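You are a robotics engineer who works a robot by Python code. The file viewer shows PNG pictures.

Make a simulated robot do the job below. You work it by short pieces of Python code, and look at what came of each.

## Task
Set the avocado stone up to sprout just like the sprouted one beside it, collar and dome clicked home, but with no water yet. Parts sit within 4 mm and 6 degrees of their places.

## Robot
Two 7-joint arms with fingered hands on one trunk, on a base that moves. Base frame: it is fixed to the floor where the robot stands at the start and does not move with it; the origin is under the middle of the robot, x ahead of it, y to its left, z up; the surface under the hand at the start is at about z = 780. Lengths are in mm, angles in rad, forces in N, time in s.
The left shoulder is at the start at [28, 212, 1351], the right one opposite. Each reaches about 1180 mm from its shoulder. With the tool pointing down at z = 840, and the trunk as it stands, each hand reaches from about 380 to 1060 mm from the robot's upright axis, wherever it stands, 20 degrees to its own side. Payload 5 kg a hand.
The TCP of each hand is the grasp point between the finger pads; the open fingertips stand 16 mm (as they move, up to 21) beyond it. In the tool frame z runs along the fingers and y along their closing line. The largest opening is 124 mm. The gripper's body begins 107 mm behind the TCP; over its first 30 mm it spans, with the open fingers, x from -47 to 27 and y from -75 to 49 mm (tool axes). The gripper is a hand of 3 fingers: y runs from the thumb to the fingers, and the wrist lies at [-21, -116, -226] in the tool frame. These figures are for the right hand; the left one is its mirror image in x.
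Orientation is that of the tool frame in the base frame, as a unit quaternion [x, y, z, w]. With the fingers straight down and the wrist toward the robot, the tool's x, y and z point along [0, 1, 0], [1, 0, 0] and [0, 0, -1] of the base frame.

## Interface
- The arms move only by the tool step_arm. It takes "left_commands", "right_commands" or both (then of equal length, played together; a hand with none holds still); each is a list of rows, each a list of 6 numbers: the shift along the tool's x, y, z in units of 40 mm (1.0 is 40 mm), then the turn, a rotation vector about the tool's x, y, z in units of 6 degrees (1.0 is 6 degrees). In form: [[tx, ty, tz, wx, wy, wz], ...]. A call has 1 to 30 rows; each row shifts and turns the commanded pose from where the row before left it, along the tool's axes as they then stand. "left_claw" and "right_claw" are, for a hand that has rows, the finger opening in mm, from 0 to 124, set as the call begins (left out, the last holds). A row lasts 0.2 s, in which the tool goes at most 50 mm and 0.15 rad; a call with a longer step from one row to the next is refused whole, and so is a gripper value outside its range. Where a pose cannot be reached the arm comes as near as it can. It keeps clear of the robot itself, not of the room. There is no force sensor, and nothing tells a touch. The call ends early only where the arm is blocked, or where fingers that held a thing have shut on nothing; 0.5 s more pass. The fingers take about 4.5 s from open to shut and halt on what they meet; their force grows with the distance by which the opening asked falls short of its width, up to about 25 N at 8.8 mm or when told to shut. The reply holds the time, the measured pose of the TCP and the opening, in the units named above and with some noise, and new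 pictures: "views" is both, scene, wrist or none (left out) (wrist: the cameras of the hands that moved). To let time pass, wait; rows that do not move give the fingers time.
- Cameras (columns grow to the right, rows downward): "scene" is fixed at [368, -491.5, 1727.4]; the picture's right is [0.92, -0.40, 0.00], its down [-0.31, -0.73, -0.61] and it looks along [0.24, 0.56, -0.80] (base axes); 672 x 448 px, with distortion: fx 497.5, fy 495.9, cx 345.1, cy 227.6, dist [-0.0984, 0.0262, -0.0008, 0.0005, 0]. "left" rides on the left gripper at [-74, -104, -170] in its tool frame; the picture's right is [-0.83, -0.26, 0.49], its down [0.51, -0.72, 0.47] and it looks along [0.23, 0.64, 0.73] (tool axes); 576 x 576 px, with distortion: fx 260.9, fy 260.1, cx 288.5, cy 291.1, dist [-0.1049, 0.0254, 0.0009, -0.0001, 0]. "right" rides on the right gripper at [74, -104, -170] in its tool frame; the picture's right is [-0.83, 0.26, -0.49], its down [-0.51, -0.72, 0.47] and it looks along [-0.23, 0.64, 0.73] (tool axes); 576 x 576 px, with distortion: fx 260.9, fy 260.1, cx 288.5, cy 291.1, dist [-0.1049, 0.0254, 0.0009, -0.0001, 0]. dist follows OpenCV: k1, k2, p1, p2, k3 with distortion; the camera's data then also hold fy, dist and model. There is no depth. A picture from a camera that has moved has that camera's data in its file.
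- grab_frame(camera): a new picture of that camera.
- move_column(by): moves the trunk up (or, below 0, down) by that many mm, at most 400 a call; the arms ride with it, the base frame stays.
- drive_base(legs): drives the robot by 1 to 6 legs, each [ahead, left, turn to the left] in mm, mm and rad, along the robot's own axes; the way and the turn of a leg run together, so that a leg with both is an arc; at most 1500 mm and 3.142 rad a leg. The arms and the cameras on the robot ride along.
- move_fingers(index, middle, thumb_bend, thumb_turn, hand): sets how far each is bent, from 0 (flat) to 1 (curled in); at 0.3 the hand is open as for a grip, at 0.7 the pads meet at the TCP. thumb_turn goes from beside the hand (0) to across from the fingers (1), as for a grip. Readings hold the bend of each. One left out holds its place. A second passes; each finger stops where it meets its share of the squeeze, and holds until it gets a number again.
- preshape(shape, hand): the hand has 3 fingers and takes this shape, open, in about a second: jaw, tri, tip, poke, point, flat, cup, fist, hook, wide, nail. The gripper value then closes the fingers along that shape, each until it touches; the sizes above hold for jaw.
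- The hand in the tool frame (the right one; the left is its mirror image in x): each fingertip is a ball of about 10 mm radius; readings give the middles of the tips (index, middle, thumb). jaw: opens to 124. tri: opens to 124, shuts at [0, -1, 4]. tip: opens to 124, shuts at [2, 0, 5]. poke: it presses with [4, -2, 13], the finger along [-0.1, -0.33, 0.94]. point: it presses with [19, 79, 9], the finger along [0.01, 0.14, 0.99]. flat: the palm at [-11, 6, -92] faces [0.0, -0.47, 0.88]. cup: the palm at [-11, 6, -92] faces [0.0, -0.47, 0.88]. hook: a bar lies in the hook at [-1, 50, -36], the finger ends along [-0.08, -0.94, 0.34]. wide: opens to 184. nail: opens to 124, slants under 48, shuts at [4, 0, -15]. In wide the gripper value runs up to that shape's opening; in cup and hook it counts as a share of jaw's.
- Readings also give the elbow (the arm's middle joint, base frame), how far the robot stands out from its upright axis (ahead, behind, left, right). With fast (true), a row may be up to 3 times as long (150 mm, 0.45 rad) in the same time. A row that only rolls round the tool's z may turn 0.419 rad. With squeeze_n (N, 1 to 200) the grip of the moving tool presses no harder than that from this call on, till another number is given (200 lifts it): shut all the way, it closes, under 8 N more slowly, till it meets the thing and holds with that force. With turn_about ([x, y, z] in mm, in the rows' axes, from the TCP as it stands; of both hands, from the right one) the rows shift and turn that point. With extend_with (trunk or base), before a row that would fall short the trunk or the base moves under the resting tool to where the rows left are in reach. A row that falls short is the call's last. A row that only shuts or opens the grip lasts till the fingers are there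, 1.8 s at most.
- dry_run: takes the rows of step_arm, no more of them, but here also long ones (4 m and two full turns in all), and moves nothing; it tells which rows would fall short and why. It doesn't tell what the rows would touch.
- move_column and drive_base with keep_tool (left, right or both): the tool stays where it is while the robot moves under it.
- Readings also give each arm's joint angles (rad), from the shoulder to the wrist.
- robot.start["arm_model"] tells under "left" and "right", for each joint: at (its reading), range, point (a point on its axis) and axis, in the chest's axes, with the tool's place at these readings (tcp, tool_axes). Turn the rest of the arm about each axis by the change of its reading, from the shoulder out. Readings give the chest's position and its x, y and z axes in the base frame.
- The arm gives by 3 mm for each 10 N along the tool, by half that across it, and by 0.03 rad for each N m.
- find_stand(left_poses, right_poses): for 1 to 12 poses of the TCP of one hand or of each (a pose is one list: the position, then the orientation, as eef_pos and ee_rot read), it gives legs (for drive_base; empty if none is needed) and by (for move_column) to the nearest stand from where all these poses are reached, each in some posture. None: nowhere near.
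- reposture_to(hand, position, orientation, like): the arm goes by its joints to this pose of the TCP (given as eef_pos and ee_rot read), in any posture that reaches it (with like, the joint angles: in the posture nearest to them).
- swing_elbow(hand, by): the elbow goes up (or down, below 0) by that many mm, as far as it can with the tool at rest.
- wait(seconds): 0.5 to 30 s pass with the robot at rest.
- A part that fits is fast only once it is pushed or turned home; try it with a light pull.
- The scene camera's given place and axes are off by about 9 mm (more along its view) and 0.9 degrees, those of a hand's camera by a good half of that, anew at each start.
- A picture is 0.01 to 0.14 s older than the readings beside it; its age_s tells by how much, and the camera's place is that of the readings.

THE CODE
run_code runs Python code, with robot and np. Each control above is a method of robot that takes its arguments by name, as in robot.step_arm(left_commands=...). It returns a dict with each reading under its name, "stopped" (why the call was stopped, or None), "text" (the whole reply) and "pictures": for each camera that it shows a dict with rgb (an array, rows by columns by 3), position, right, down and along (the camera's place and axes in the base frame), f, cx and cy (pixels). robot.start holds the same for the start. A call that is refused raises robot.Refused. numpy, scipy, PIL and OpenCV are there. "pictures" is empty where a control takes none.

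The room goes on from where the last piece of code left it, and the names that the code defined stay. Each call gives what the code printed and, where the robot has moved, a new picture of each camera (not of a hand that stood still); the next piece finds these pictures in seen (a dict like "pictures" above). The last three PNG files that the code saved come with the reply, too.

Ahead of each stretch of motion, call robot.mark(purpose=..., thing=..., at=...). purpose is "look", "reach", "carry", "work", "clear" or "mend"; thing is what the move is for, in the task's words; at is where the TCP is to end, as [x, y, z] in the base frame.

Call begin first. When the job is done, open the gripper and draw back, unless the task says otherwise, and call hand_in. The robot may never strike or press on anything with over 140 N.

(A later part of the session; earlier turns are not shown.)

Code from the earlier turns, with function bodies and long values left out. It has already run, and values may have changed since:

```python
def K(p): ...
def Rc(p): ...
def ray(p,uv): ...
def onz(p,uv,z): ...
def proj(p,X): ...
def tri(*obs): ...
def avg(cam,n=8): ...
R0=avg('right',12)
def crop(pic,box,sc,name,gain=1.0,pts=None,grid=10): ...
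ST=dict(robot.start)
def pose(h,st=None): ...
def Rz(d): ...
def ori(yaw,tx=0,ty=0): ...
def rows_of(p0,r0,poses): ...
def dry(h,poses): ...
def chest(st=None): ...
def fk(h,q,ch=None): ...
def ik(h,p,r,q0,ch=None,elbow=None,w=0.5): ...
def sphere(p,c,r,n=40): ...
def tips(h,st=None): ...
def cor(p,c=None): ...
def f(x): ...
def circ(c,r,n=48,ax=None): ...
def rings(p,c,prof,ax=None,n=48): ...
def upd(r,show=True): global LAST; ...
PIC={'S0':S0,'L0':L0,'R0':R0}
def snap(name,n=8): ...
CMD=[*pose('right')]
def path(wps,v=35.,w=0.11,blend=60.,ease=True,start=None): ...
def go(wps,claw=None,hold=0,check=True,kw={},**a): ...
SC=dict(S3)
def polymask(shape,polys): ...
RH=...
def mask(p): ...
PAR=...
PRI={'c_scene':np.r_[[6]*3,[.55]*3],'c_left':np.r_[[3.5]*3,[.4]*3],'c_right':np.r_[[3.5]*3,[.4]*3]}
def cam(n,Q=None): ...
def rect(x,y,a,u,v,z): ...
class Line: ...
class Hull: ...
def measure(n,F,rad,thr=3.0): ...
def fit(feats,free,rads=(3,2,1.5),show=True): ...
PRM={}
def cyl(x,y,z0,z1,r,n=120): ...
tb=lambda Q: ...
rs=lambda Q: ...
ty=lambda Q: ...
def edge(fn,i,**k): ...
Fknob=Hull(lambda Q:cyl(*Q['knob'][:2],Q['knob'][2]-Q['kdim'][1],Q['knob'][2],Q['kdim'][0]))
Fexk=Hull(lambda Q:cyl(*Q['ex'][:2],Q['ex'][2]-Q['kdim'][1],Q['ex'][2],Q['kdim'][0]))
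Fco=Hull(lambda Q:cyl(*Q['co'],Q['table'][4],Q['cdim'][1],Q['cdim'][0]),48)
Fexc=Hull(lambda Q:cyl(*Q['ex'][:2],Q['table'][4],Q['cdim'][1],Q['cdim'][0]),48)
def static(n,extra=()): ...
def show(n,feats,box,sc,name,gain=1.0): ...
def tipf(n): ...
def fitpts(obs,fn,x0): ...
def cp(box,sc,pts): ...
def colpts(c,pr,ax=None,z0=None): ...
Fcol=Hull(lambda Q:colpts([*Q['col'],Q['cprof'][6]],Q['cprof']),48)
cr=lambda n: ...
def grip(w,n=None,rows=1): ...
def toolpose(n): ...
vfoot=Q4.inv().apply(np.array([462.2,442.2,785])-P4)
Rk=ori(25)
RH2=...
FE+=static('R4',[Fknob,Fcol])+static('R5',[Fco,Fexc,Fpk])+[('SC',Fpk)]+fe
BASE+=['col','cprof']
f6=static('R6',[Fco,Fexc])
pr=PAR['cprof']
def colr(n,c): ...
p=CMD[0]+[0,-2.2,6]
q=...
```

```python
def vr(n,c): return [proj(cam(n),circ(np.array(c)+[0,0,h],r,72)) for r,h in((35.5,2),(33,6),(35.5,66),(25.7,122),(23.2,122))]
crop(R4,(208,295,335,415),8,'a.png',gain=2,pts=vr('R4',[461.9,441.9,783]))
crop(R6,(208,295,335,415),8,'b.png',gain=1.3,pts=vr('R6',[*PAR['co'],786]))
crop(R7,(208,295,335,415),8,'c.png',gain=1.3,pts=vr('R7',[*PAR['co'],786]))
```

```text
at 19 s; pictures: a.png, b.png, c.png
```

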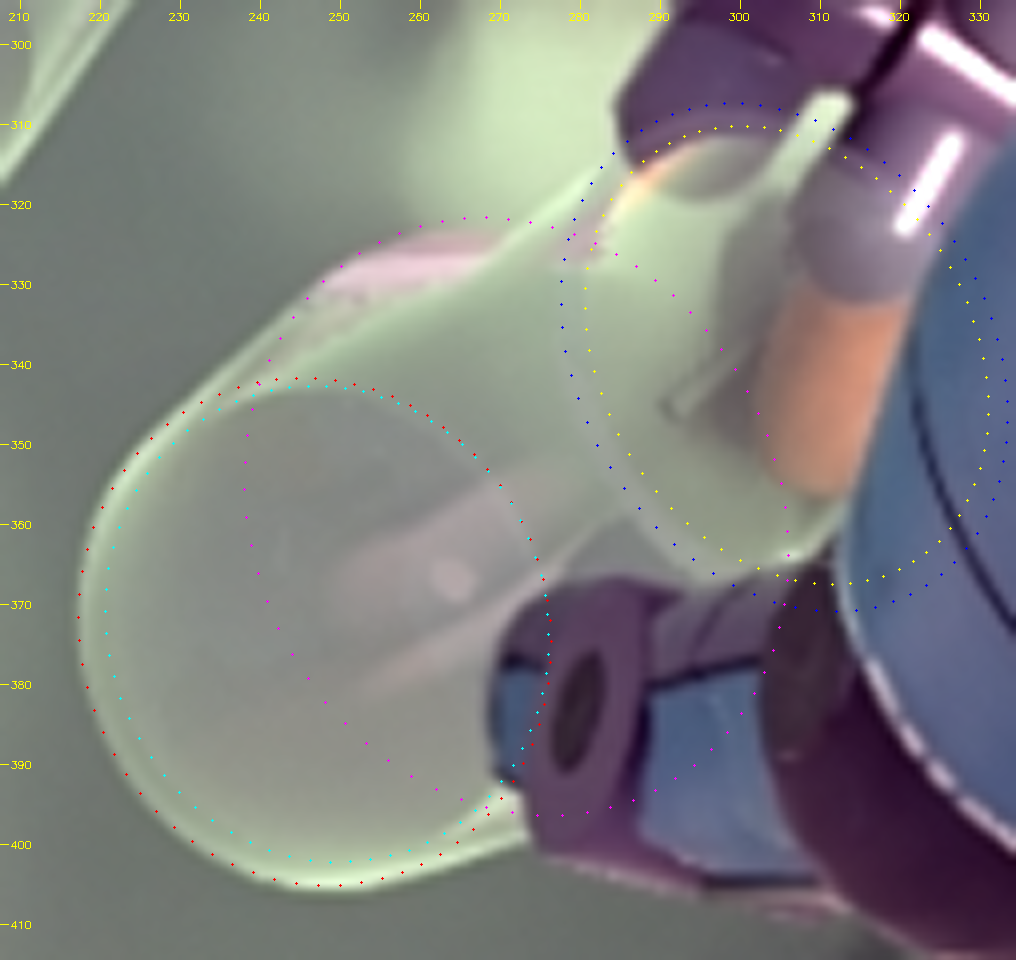

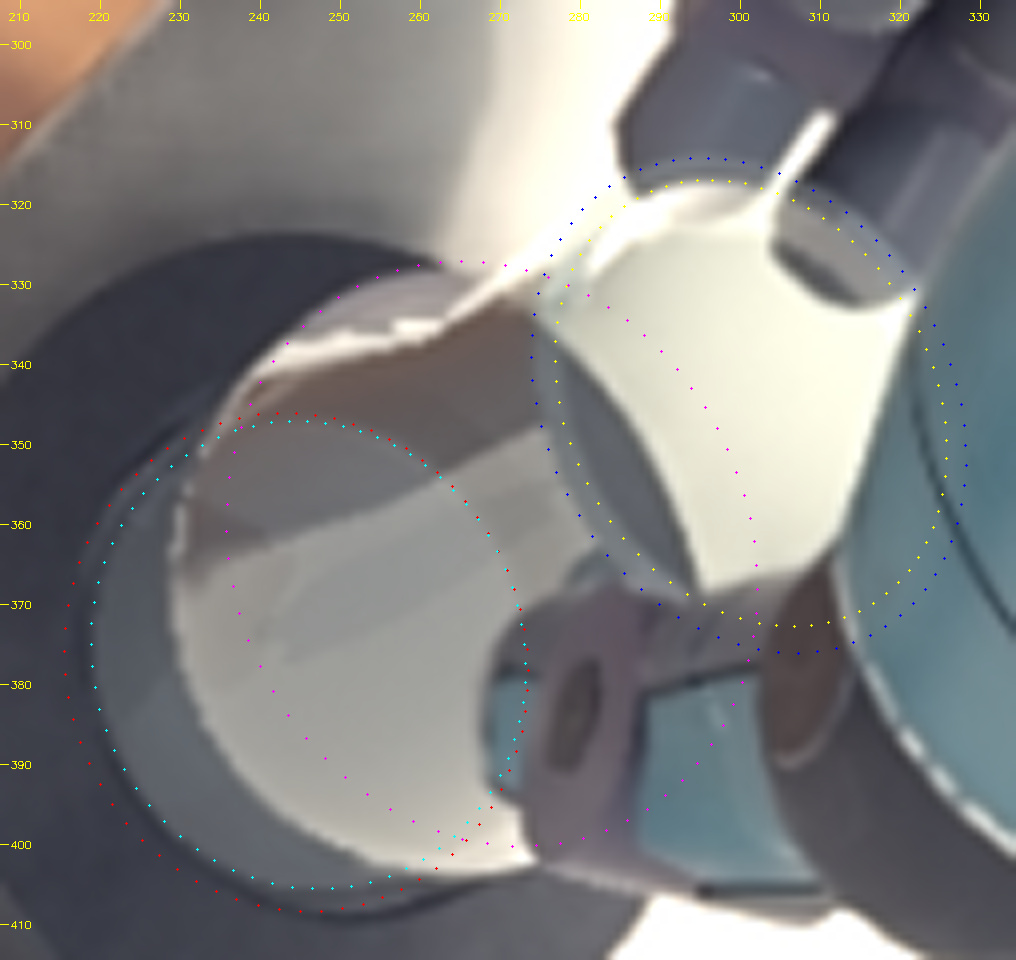

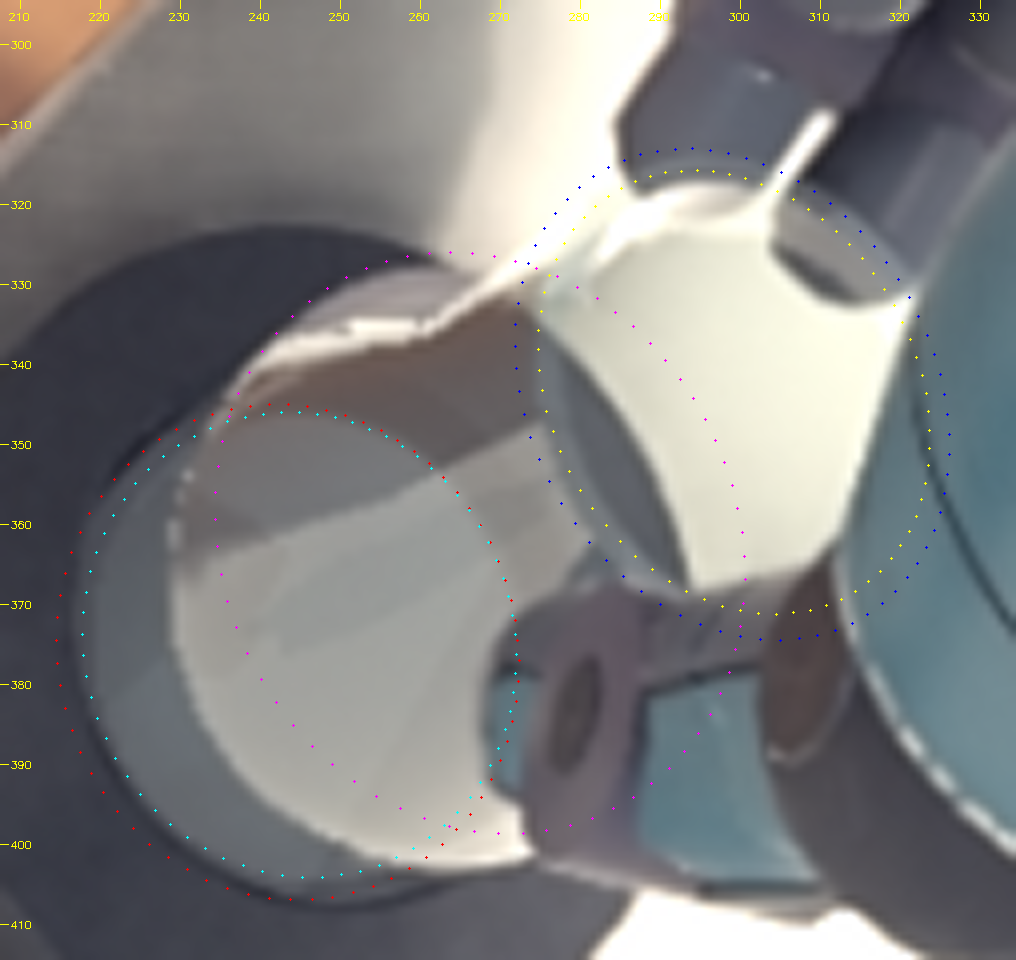

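```python
robot.mark(purpose='clear',thing='vase',at=[843,-225,1000])
grip(78,200)
snap('R8');print(toolpose('R8')[0])
R8['mask']=polymask((576,576),[RH,RH2,[(212,375),(225,342),(250,327),(285,310),(340,340),(280,403),(245,406),(220,398)]]);fit(static('R8',[Fco,Fexc]),['d_R8'],(2.5,1.5))
crop(R8,(208,295,335,415),8,'a.png',gain=1.3,pts=vr('R8',[*PAR['co'],786]))
crop(R8,(262,300,335,385),12,'b.png',gain=1.3)
```

```text
stopped None t 20.7 R [842.3, -225.8, 903.9] w 77.7 q [0.787, 1.079, -0.703, 1.721, 0.908, -0.939, 0.4] elb [403.8, -570.9, 1156.0] chest [52.9, -27.8, 1356.5]
[[8.2, 49.3, 4.7], [-16.2, 49.5, 4.4], [0.4, -49.9, 4.5]] [0.45, 0.45, 0.45, 0.99]
R8 cam in tool [  72.11 -103.08 -170.44] [-23.18  64.14  73.13]
[ 843.51 -226.72  904.73]
d_R8 [-0.59  0.25 -0.02 -0.07 -0.06 -0.04] +- [0.24 0.26 0.23 0.05 0.05 0.03]
{'R8': (55, 0.09)}
at 21 s; pictures: scene, right, a.png, b.png
```

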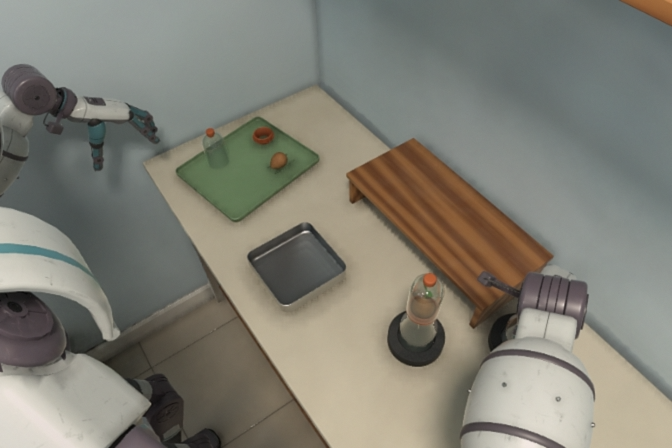

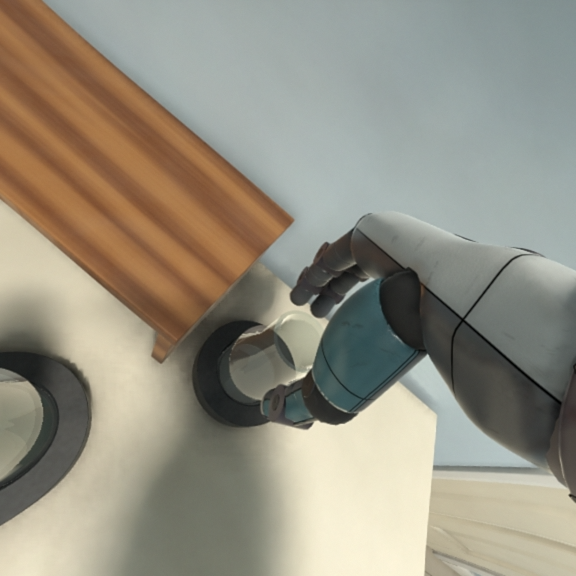

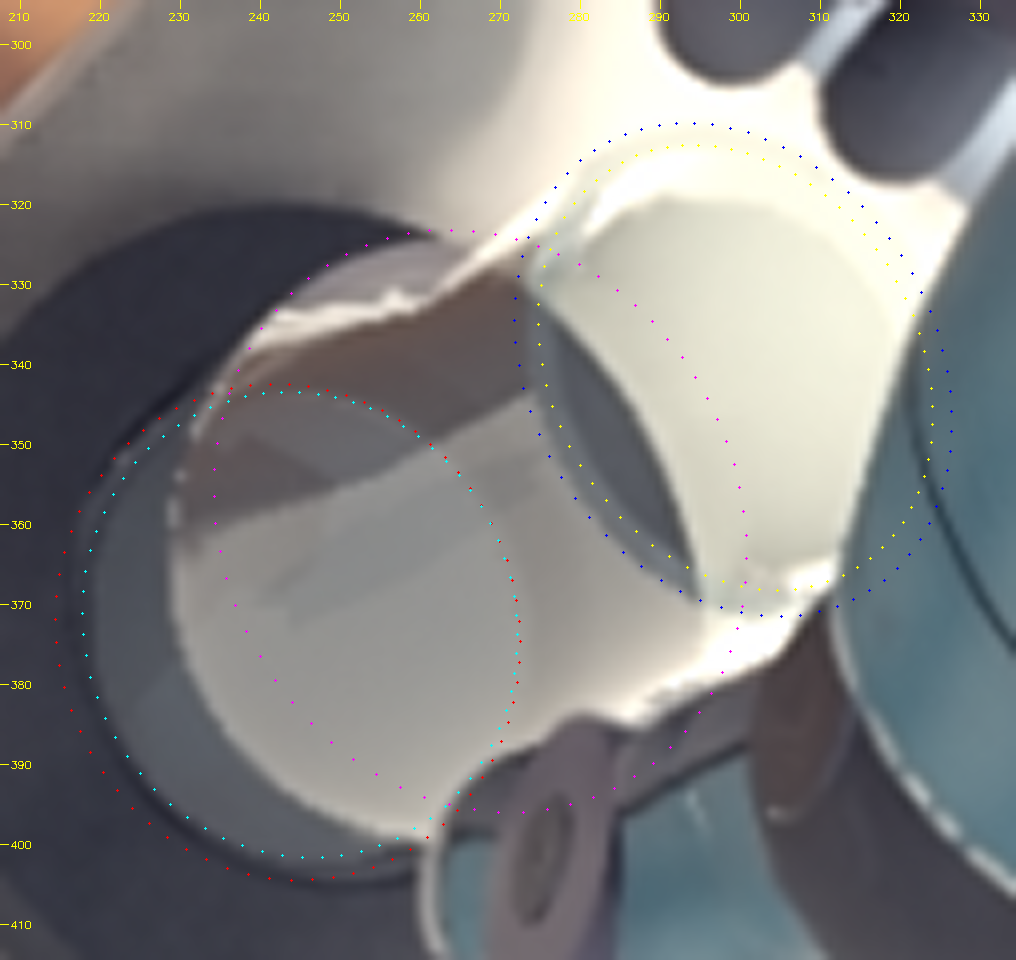

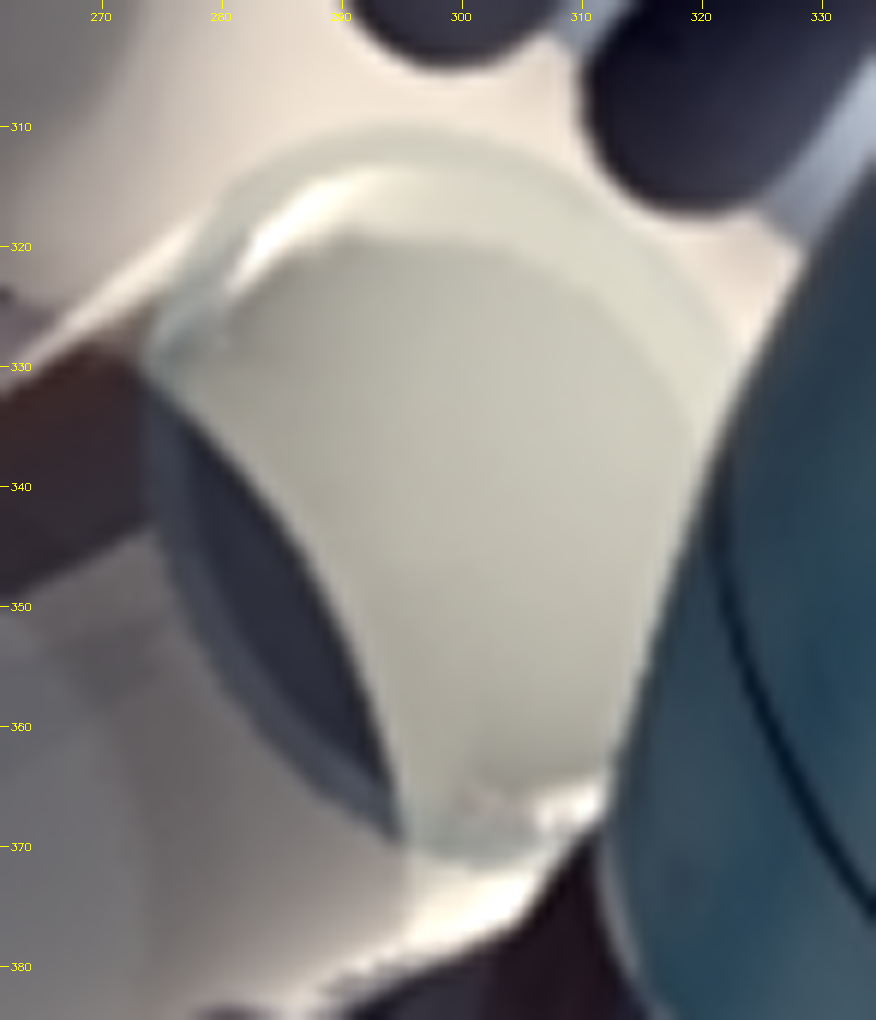

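```python
obs=[('R8',0,cp((262,300),12,[(400,122),(520,143),(620,200),(700,290),(280,152),(141,430),(155,540),(215,690),(310,792),(480,874)])),
('R8',1,cp((262,300),12,[(400,163),(310,183),(250,240),(185,450),(205,570),(270,700),(370,785),(520,188)]))]
x=fitpts(obs,lambda x:[circ([x[0],x[1],907.5],x[2],360),circ([x[0],x[1],907.5],x[3],360)],[844.5,-227,25.4,22.3]);VASE=x[:2]
qr=np.array(ST['right_joint angles'])
for y in (70,80,90,100):
    q,e=ik('right',np.array([551,570,800.]),ori(y),np.array([1.06,-.2,-1.2,1,.5,-.95,.3]));print(y,q,e)
Rq=ori(88); gc=np.array([*PAR['col'],800.5])-Rq.apply([-3,0,0])
print(dry('right',[([790,70,1010],ori(45)),(gc+[0,0,120],Rq),(gc,Rq)])['text'])
robot.mark(purpose='reach',thing='collar',at=gc.tolist())
go([([843.4,-225.7,1010],Rk),([790,70,1010],ori(45)),(gc+[0,0,140],Rq),(gc+[0,0,45],Rq)],v=40,claw=74)
snap('R9');snap('L9');snap('S9');print(toolpose('R9')[0])
crop(R9,(190,280,360,430),6,'a.png',pts=colr('R9',[*PAR['col'],pr[6]]))
crop(S9,(480,285,570,375),11,'b.png',gain=1.3,pts=[proj(cam('SC'),circ([*VASE,907.5],25.4))])
```

```text
[ 845.75 -228.08   26.67   23.65] rms 0.3117241821064
70 [ 1.09 -0.25 -1.2   0.95  0.58 -0.91  0.2 ] 0.00034483752139939433
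80 [ 1.11 -0.26 -1.18  0.9   0.74 -0.89 -0.07] 0.0011132561029495917
90 [ 1.11 -0.28 -1.12  0.83  0.88 -0.91 -0.37] 0.0020081961806669756
100 [ 1.12 -0.33 -1.04  0.73  0.99 -0.96 -0.67] 0.003030466304197199
every row is in reach
right fingertips at the last pose, as now bent (base frame): [[540.0, 618.0, 798.0], [564.0, 617.0, 798.0], [545.0, 519.0, 799.0]]
stopped None t 27.0 R [549.7, 567.9, 844.2] w 74.6 q [1.339, -0.195, -1.503, 0.955, 1.161, -0.792, -0.091] elb [490.3, 21.8, 1144.5] chest [52.7, -27.8, 1356.7]
rows 29 cmd [550.54 570.14 845.5 ] meas-cmd [-0.84 -2.24 -1.3 ] rot err deg [ 0.    0.   -0.18]
R9 cam in tool [  72.95 -102.75 -170.9 ] [-23.11  64.07  73.22]
L9 cam in tool [ -73.66 -104.75 -172.9 ] [23.1  64.11 73.18]
[550.16 568.8  845.38]
at 27 s; pictures: scene, right, a.png, b.png
```

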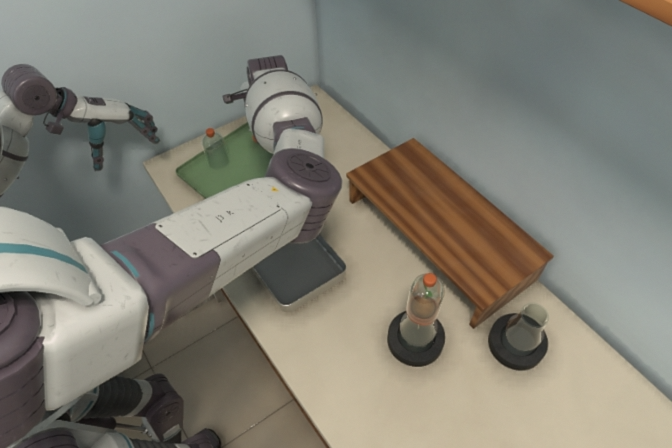

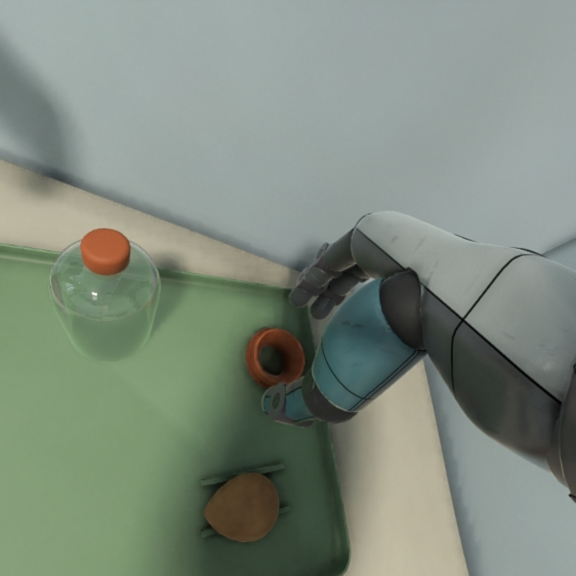

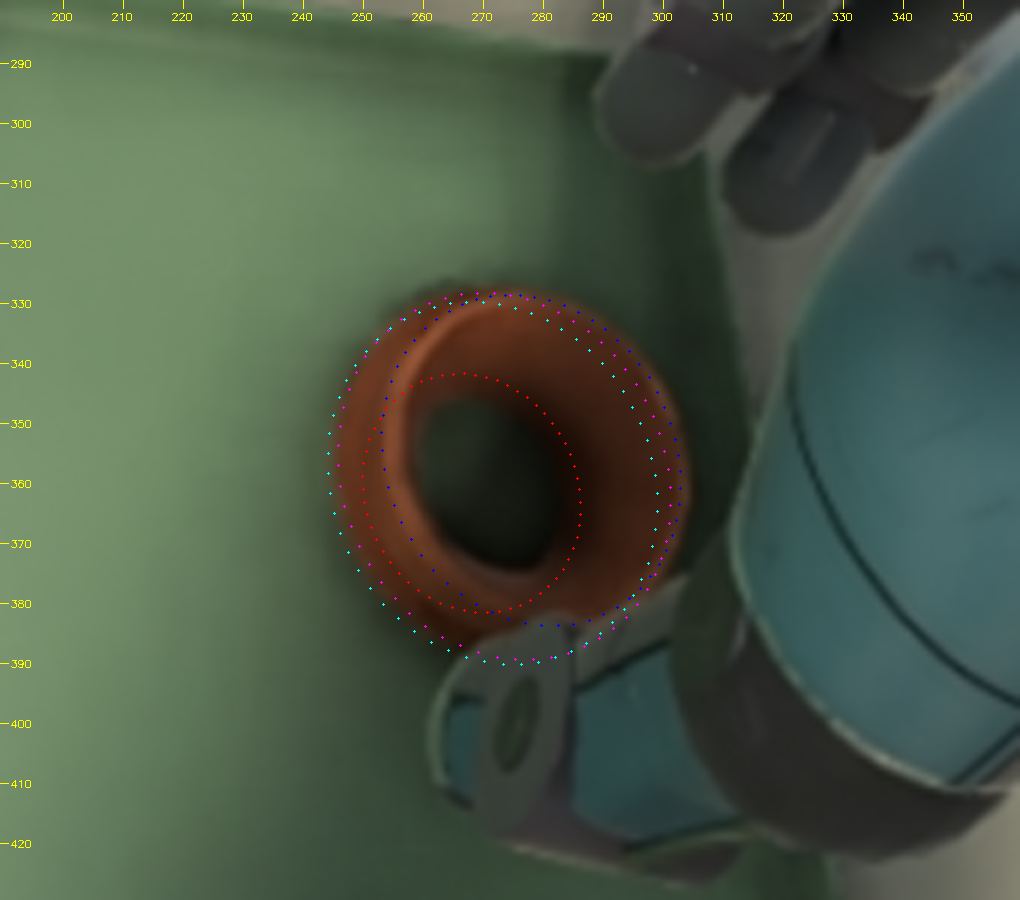

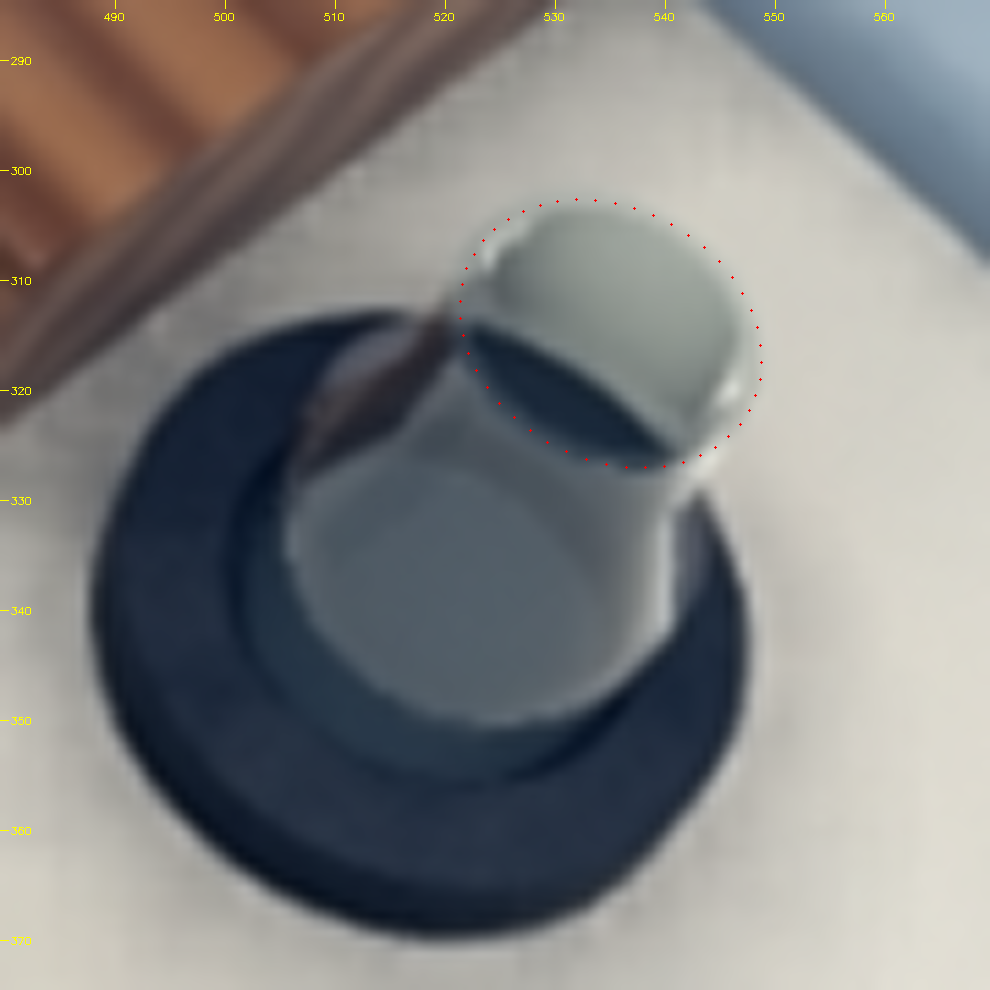

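```python
R9['mask']=polymask((576,576),[RH,[(258,395),(268,384),(284,379),(303,372),(310,360),(330,400),(300,432),(260,420)]])
S9['mask']=polymask((448,672),[[(0,0),(400,0),(380,448),(0,448)]])
PAR['vm']=np.array([844.9,-227.3,907.5,25.7])
Fvm8=Hull(lambda Q:circ(Q['vm'][:3],Q['vm'][3],180),ang=np.r_[np.arange(120,190,7),np.arange(235,335,7)])
Fvm9=Hull(lambda Q:circ(Q['vm'][:3],Q['vm'][3],180),ang=np.r_[np.arange(85,165,10),np.arange(260,360,10)],sig=.5)
FE+=static('R6',[Fco,Fexc])+static('R7',[Fco,Fexc])+static('R8',[Fco,Fexc,Fvm8])+static('R9',[Fcol])+[('S9',Fvm9)]
PAR['kd2']=np.array([10.3,1.0]);PRI['kd2']=np.array([3,1.]);PRM['kd2']=PAR['kd2'].copy()
def knobpts(c,Q,ax=None):
    a=np.array([0,0,1.]) if ax is None else np.array(ax)/np.linalg.norm(ax);r,h=Q['kdim'];rb,ch=Q['kd2']
    return np.concatenate([circ(np.array(c)-a*d,rr,120,a) for rr,d in((r-ch,0),(r,ch),(rb,h))])
Fknob.fn=lambda Q:knobpts(Q['knob'],Q);Fexk.fn=lambda Q:knobpts(Q['ex'],Q)
FE+=[('R9',Fknob)];BASE+=['vm','kd2']
ms=fit(FE,BASE+[k for k in PAR if k.startswith('d_')],(2,1.2))
pr=PAR['cprof']
crop(R9,(235,315,315,400),12,'a.png',gain=2.2,pts=colr('R9',[*PAR['col'],pr[6]]))
crop(R8,(262,300,335,385),12,'b.png',gain=1.3,pts=[proj(cam('R8'),circ(PAR['vm'][:3],PAR['vm'][3]))])
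crop(R9,(35,215,175,375),7,'c.png',gain=1.8)
```

```text
c_scene [-7.06 -4.22  2.9   0.3  -0.63  0.2 ] +- [0.77 0.86 1.1  0.02 0.03 0.03]
c_left [-4.92 -1.42  2.09 -0.21 -0.41 -0.29] +- [0.72 0.69 1.02 0.06 0.06 0.05]
c_right [-3.87 -1.74 -1.14 -0.8   0.17 -0.25] +- [0.67 0.62 0.97 0.04 0.05 0.04]
table [218.25 626.76  12.79 577.57 779.07] +- [0.57 0.63 0.04 0.66 1.22]
riser [680.77 273.1   12.76 206.66 449.31 877.9 ] +- [13.8   3.15  0.06 14.15  0.77  1.22]
tray [396.28 308.56  24.16 301.03 256.18 795.01] +- [0.52 0.41 0.06 0.5  0.41 1.21]
knob [414.64 538.32 892.81] +- [0.53 0.42 1.38]
kdim [10.42 11.83] +- [0.07 0.81]
ex [ 658.19 -133.37 1021.57] +- [0.55 0.38 1.41]
co [ 844.44 -225.65] +- [0.62 0.45]
cdim [ 58.08 803.01  37.83] +- [0.1  1.23 0.11]
tipr [9.62] +- [0.68]
cdim2 [58.01] +- [0.11]
col [552.97 570.09] +- [0.6  0.47]
cprof [ 19.72 785.91  29.47 795.65 799.08  25.98 807.99] +- [1.9  1.59 0.13 1.22 1.34 0.32 1.24]
vm [-1.46e+12 -7.78e+11  2.48e+12 -7.19e+10] +- [0. 0. 0. 0.]
kd2 [10.45  1.02] +- [0.07 0.81]
d_L0 [ 0.09 -0.07 -0.25  0.01  0.03 -0.07] +- [0.31 0.32 0.34 0.05 0.04 0.04]
d_L1 [ 0.21 -0.23  0.13 -0.01  0.03  0.08] +- [0.33 0.32 0.35 0.04 0.04 0.04]
d_L2 [-0.36  0.28  0.14 -0.   -0.07 -0.02] +- [0.32 0.33 0.36 0.04 0.04 0.04]
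d_R0 [ 0.14 -0.31 -0.01 -0.04 -0.03 -0.04] +- [0.31 0.31 0.25 0.04 0.04 0.04]
d_R2 [-0.17 -0.18 -0.01 -0.   -0.01  0.04] +- [0.32 0.33 0.34 0.04 0.04 0.03]
d_R3 [-0.2   0.37 -0.01  0.02 -0.   -0.03] +- [0.28 0.27 0.28 0.04 0.04 0.04]
d_R4 [ 0.48 -0.3  -0.12 -0.    0.03 -0.01] +- [0.27 0.27 0.26 0.04 0.04 0.04]
d_R5 [ 0.52 -0.19  0.14  0.04  0.08  0.03] +- [0.28 0.3  0.27 0.05 0.05 0.04]
d_R6 [ 0.67  0.29 -0.42 -0.01  0.05  0.01] +- [0.27 0.29 0.26 0.05 0.05 0.04]
d_R7 [-0.46 -0.08  0.21  0.01 -0.05 -0.01] +- [0.28 0.29 0.26 0.05 0.05 0.04]
d_R8 [-0.44  0.14  0.03 -0.04 -0.04 -0.02] +- [0.28 0.29 0.27 0.05 0.05 0.04]
d_R9 [-0.59  0.23  0.17  0.01 -0.01  0.03] +- [0.31 0.33 0.3  0.04 0.05 0.04]
{'L0': (169, 0.1), 'L1': (100, 0.11), 'L2': (167, 0.13), 'R0': (114, 0.1), 'R2': (134, 0.11), 'R3': (162, 0.12), 'R4': (129, 0.11), 'R5': (84, 0.1), 'R6': (61, 0.11), 'R7': (61, 0.09), 'R8': (57, 0.09), 'R9': (113, 0.14), 'S9': (18, 0.22), 'SC': (382, 0.11)}
at 27 s; pictures: a.png, b.png, c.png
```

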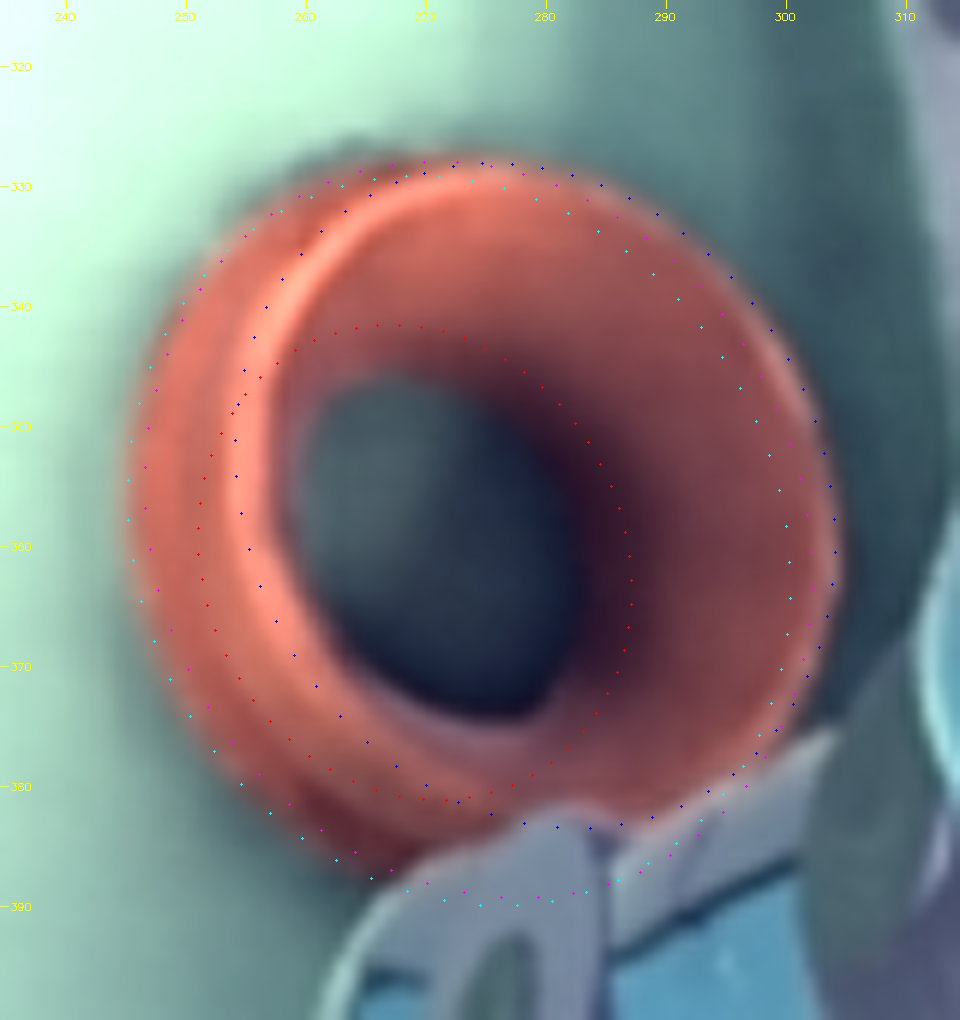

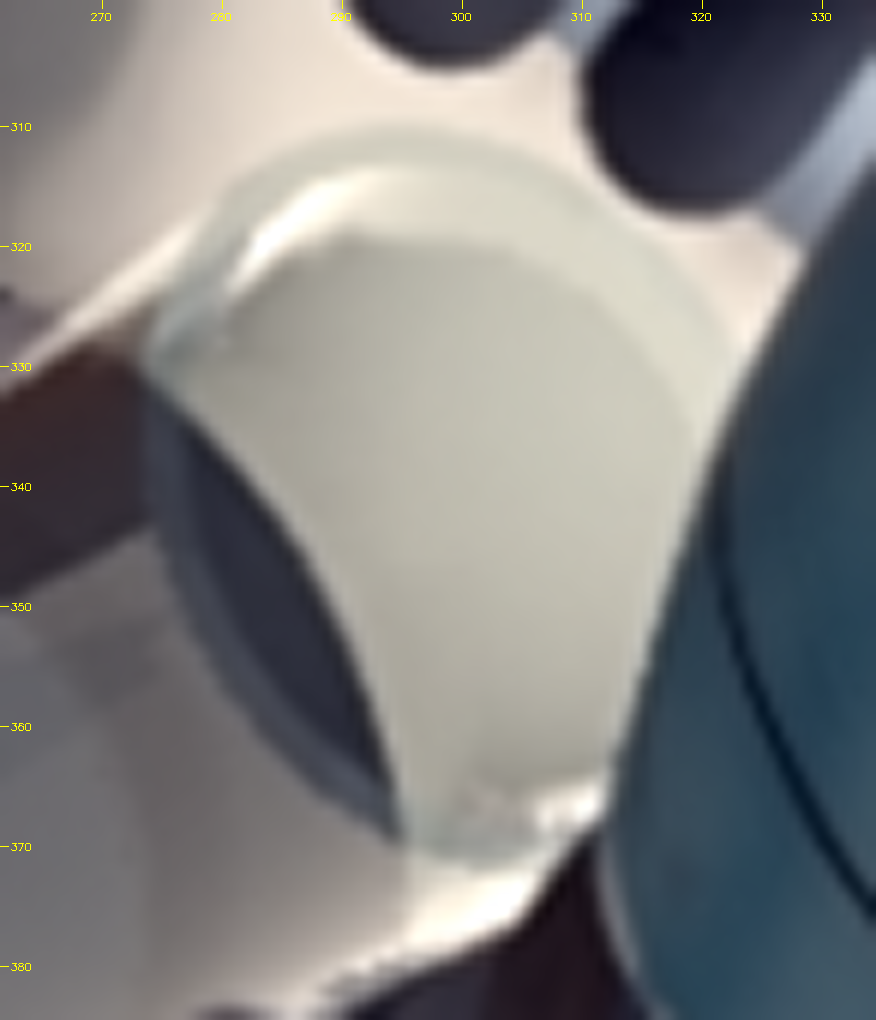

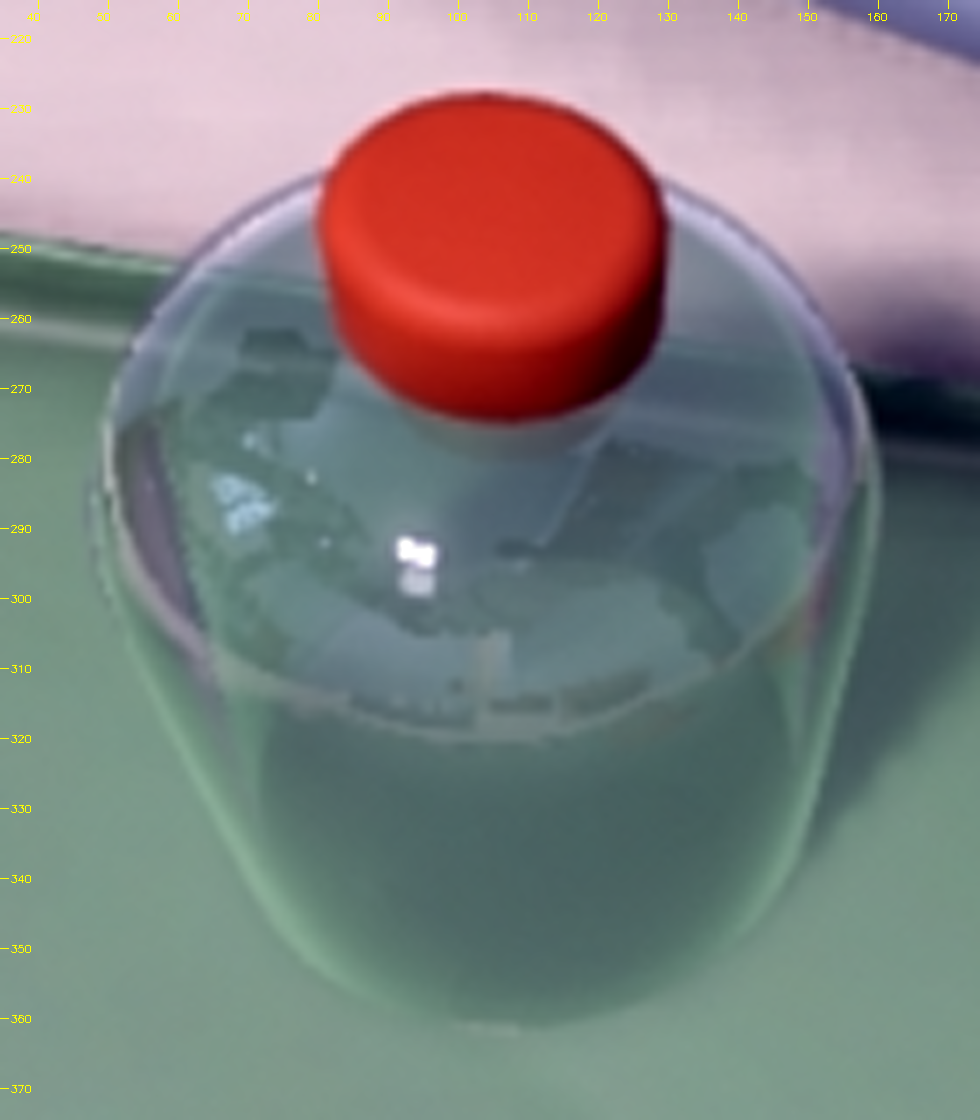

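```python
PAR['vm']=np.array([844.9,-226.6,907.5,25.7]);PRI['vm']=np.array([5,5,3,3.]);PRM['vm']=PAR['vm'].copy();Fvm8.usemask=False
fit([('R8',Fvm8),('S9',Fvm9)],['vm'],(1.8,1.2))
gc=np.array([*PAR['col'],800.7])-Rq.apply([-3,0,0])+[.6,1.0,0]
robot.mark(purpose='reach',thing='collar',at=gc.tolist())
go([(gc,Rq)],v=16)
snap('R10');snap('L10');print(toolpose('R10')[0])
crop(R10,(230,280,360,420),7,'a.png',gain=1.8,pts=colr('R10',[*PAR['col'],pr[6]])[1:])
crop(L10,(250,165,340,255),11,'b.png',gain=1.3)
```

```text
vm [ 844.04 -226.79  909.28   25.89] +- [1.06 0.25 1.36 0.21]
{'R8': (23, 0.09), 'S9': (16, 1.02)}
stopped None t 28.6 R [549.5, 572.0, 800.3] w 74.6 q [1.299, -0.234, -1.52, 0.853, 1.178, -0.737, -0.161] elb [474.8, 31.7, 1128.9] chest [53.1, -27.7, 1356.1]
rows 5 cmd [550.57 571.19 800.7 ] meas-cmd [-1.07  0.81 -0.4 ] rot err deg [-0.   -0.11 -0.06]
R10 cam in tool [  73.46 -104.12 -171.75] [-23.18  63.93  73.32]
L10 cam in tool [ -73.62 -104.53 -173.  ] [23.1  64.05 73.24]
[549.38 571.15 802.09]
at 29 s; pictures: scene, right, a.png, b.png
```

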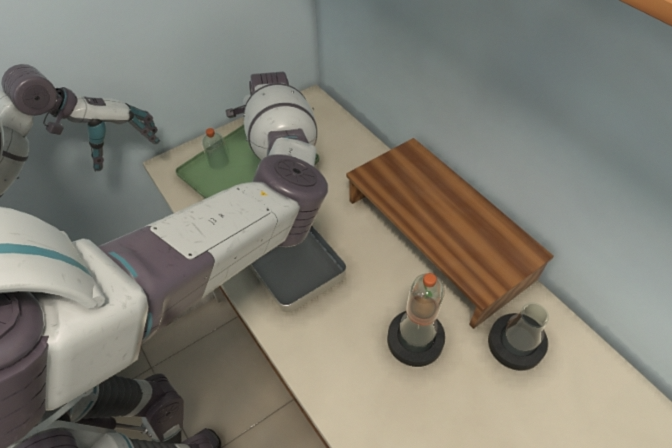

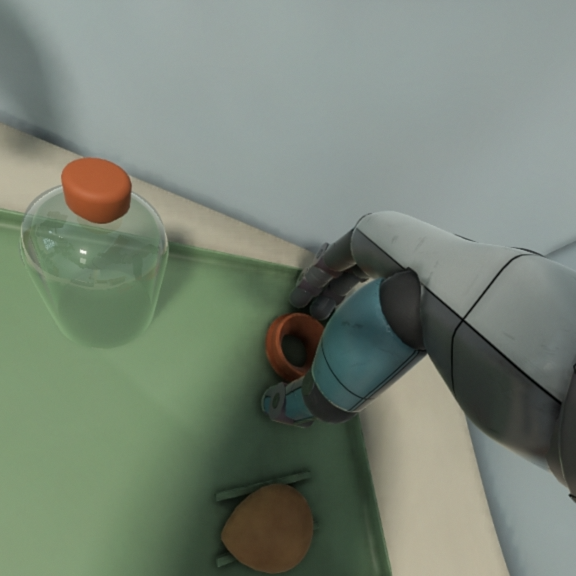

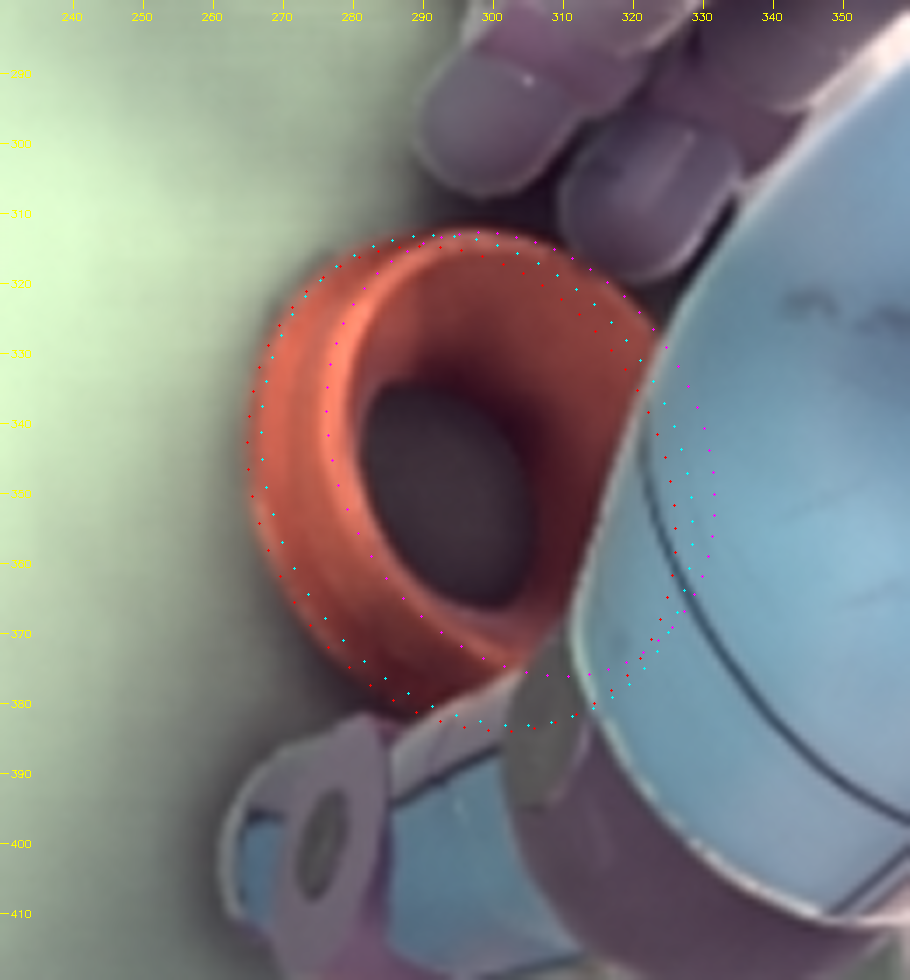

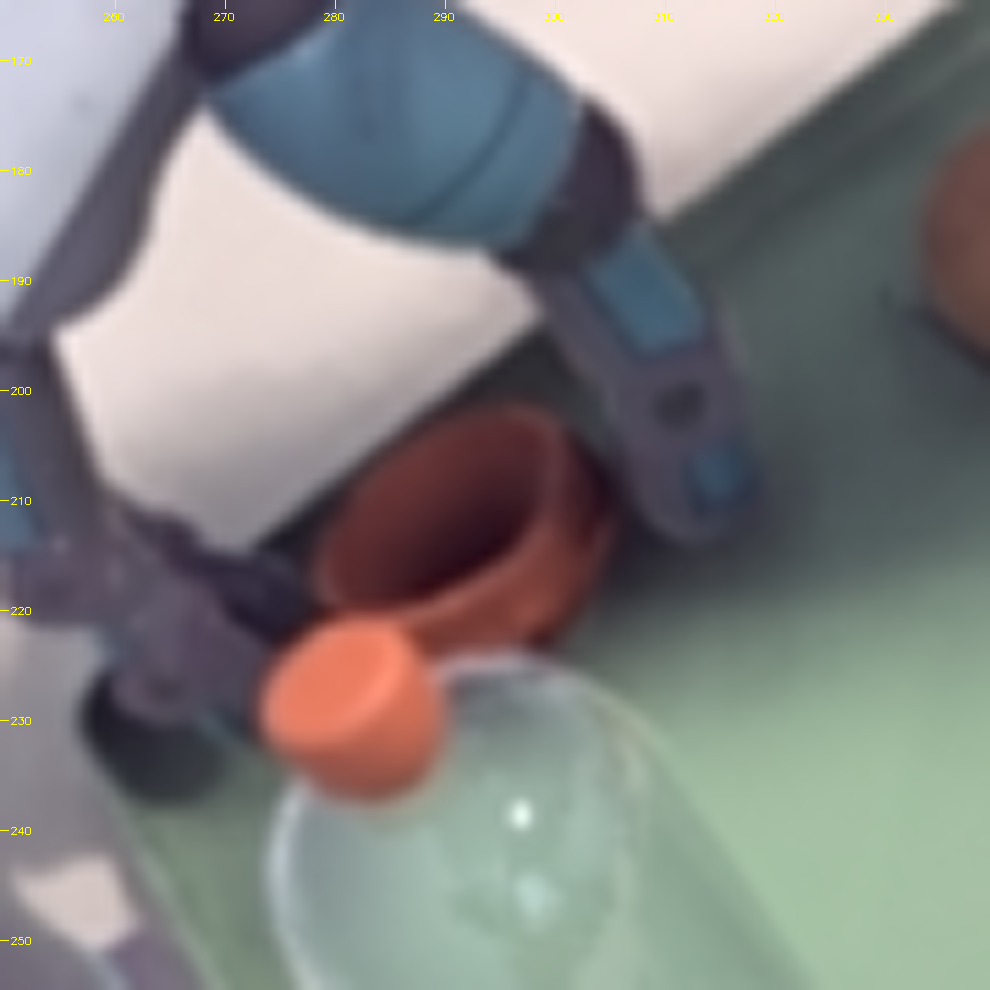

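```python
grip(0,18)
snap('R11');snap('L11');print(toolpose('R11')[0])
crop(R11,(230,280,360,420),7,'a.png',gain=1.8,pts=colr('R11',[*PAR['col'],pr[6]])[1:])
crop(L11,(250,165,340,255),11,'b.png',gain=1.3,pts=colr('L11',[*PAR['col'],pr[6]])[1:])
```

```text
stopped None t 30.4 R [549.1, 569.6, 801.4] w 48.9 q [1.3, -0.232, -1.522, 0.857, 1.178, -0.737, -0.157] elb [472.4, 34.1, 1128.3] chest [52.7, -27.6, 1357.1]
[[7.7, 31.7, 5.1], [-16.2, 34.2, 5.1], [0.5, -37.7, 4.0]] [0.56, 0.55, 0.54, 1.0]
R11 cam in tool [  72.86 -101.24 -170.35] [-23.24  63.85  73.37]
L11 cam in tool [ -73.59 -104.62 -172.9 ] [23.09 64.08 73.21]
[549.86 571.43 801.76]
at 30 s; pictures: scene, right, a.png, b.png
```

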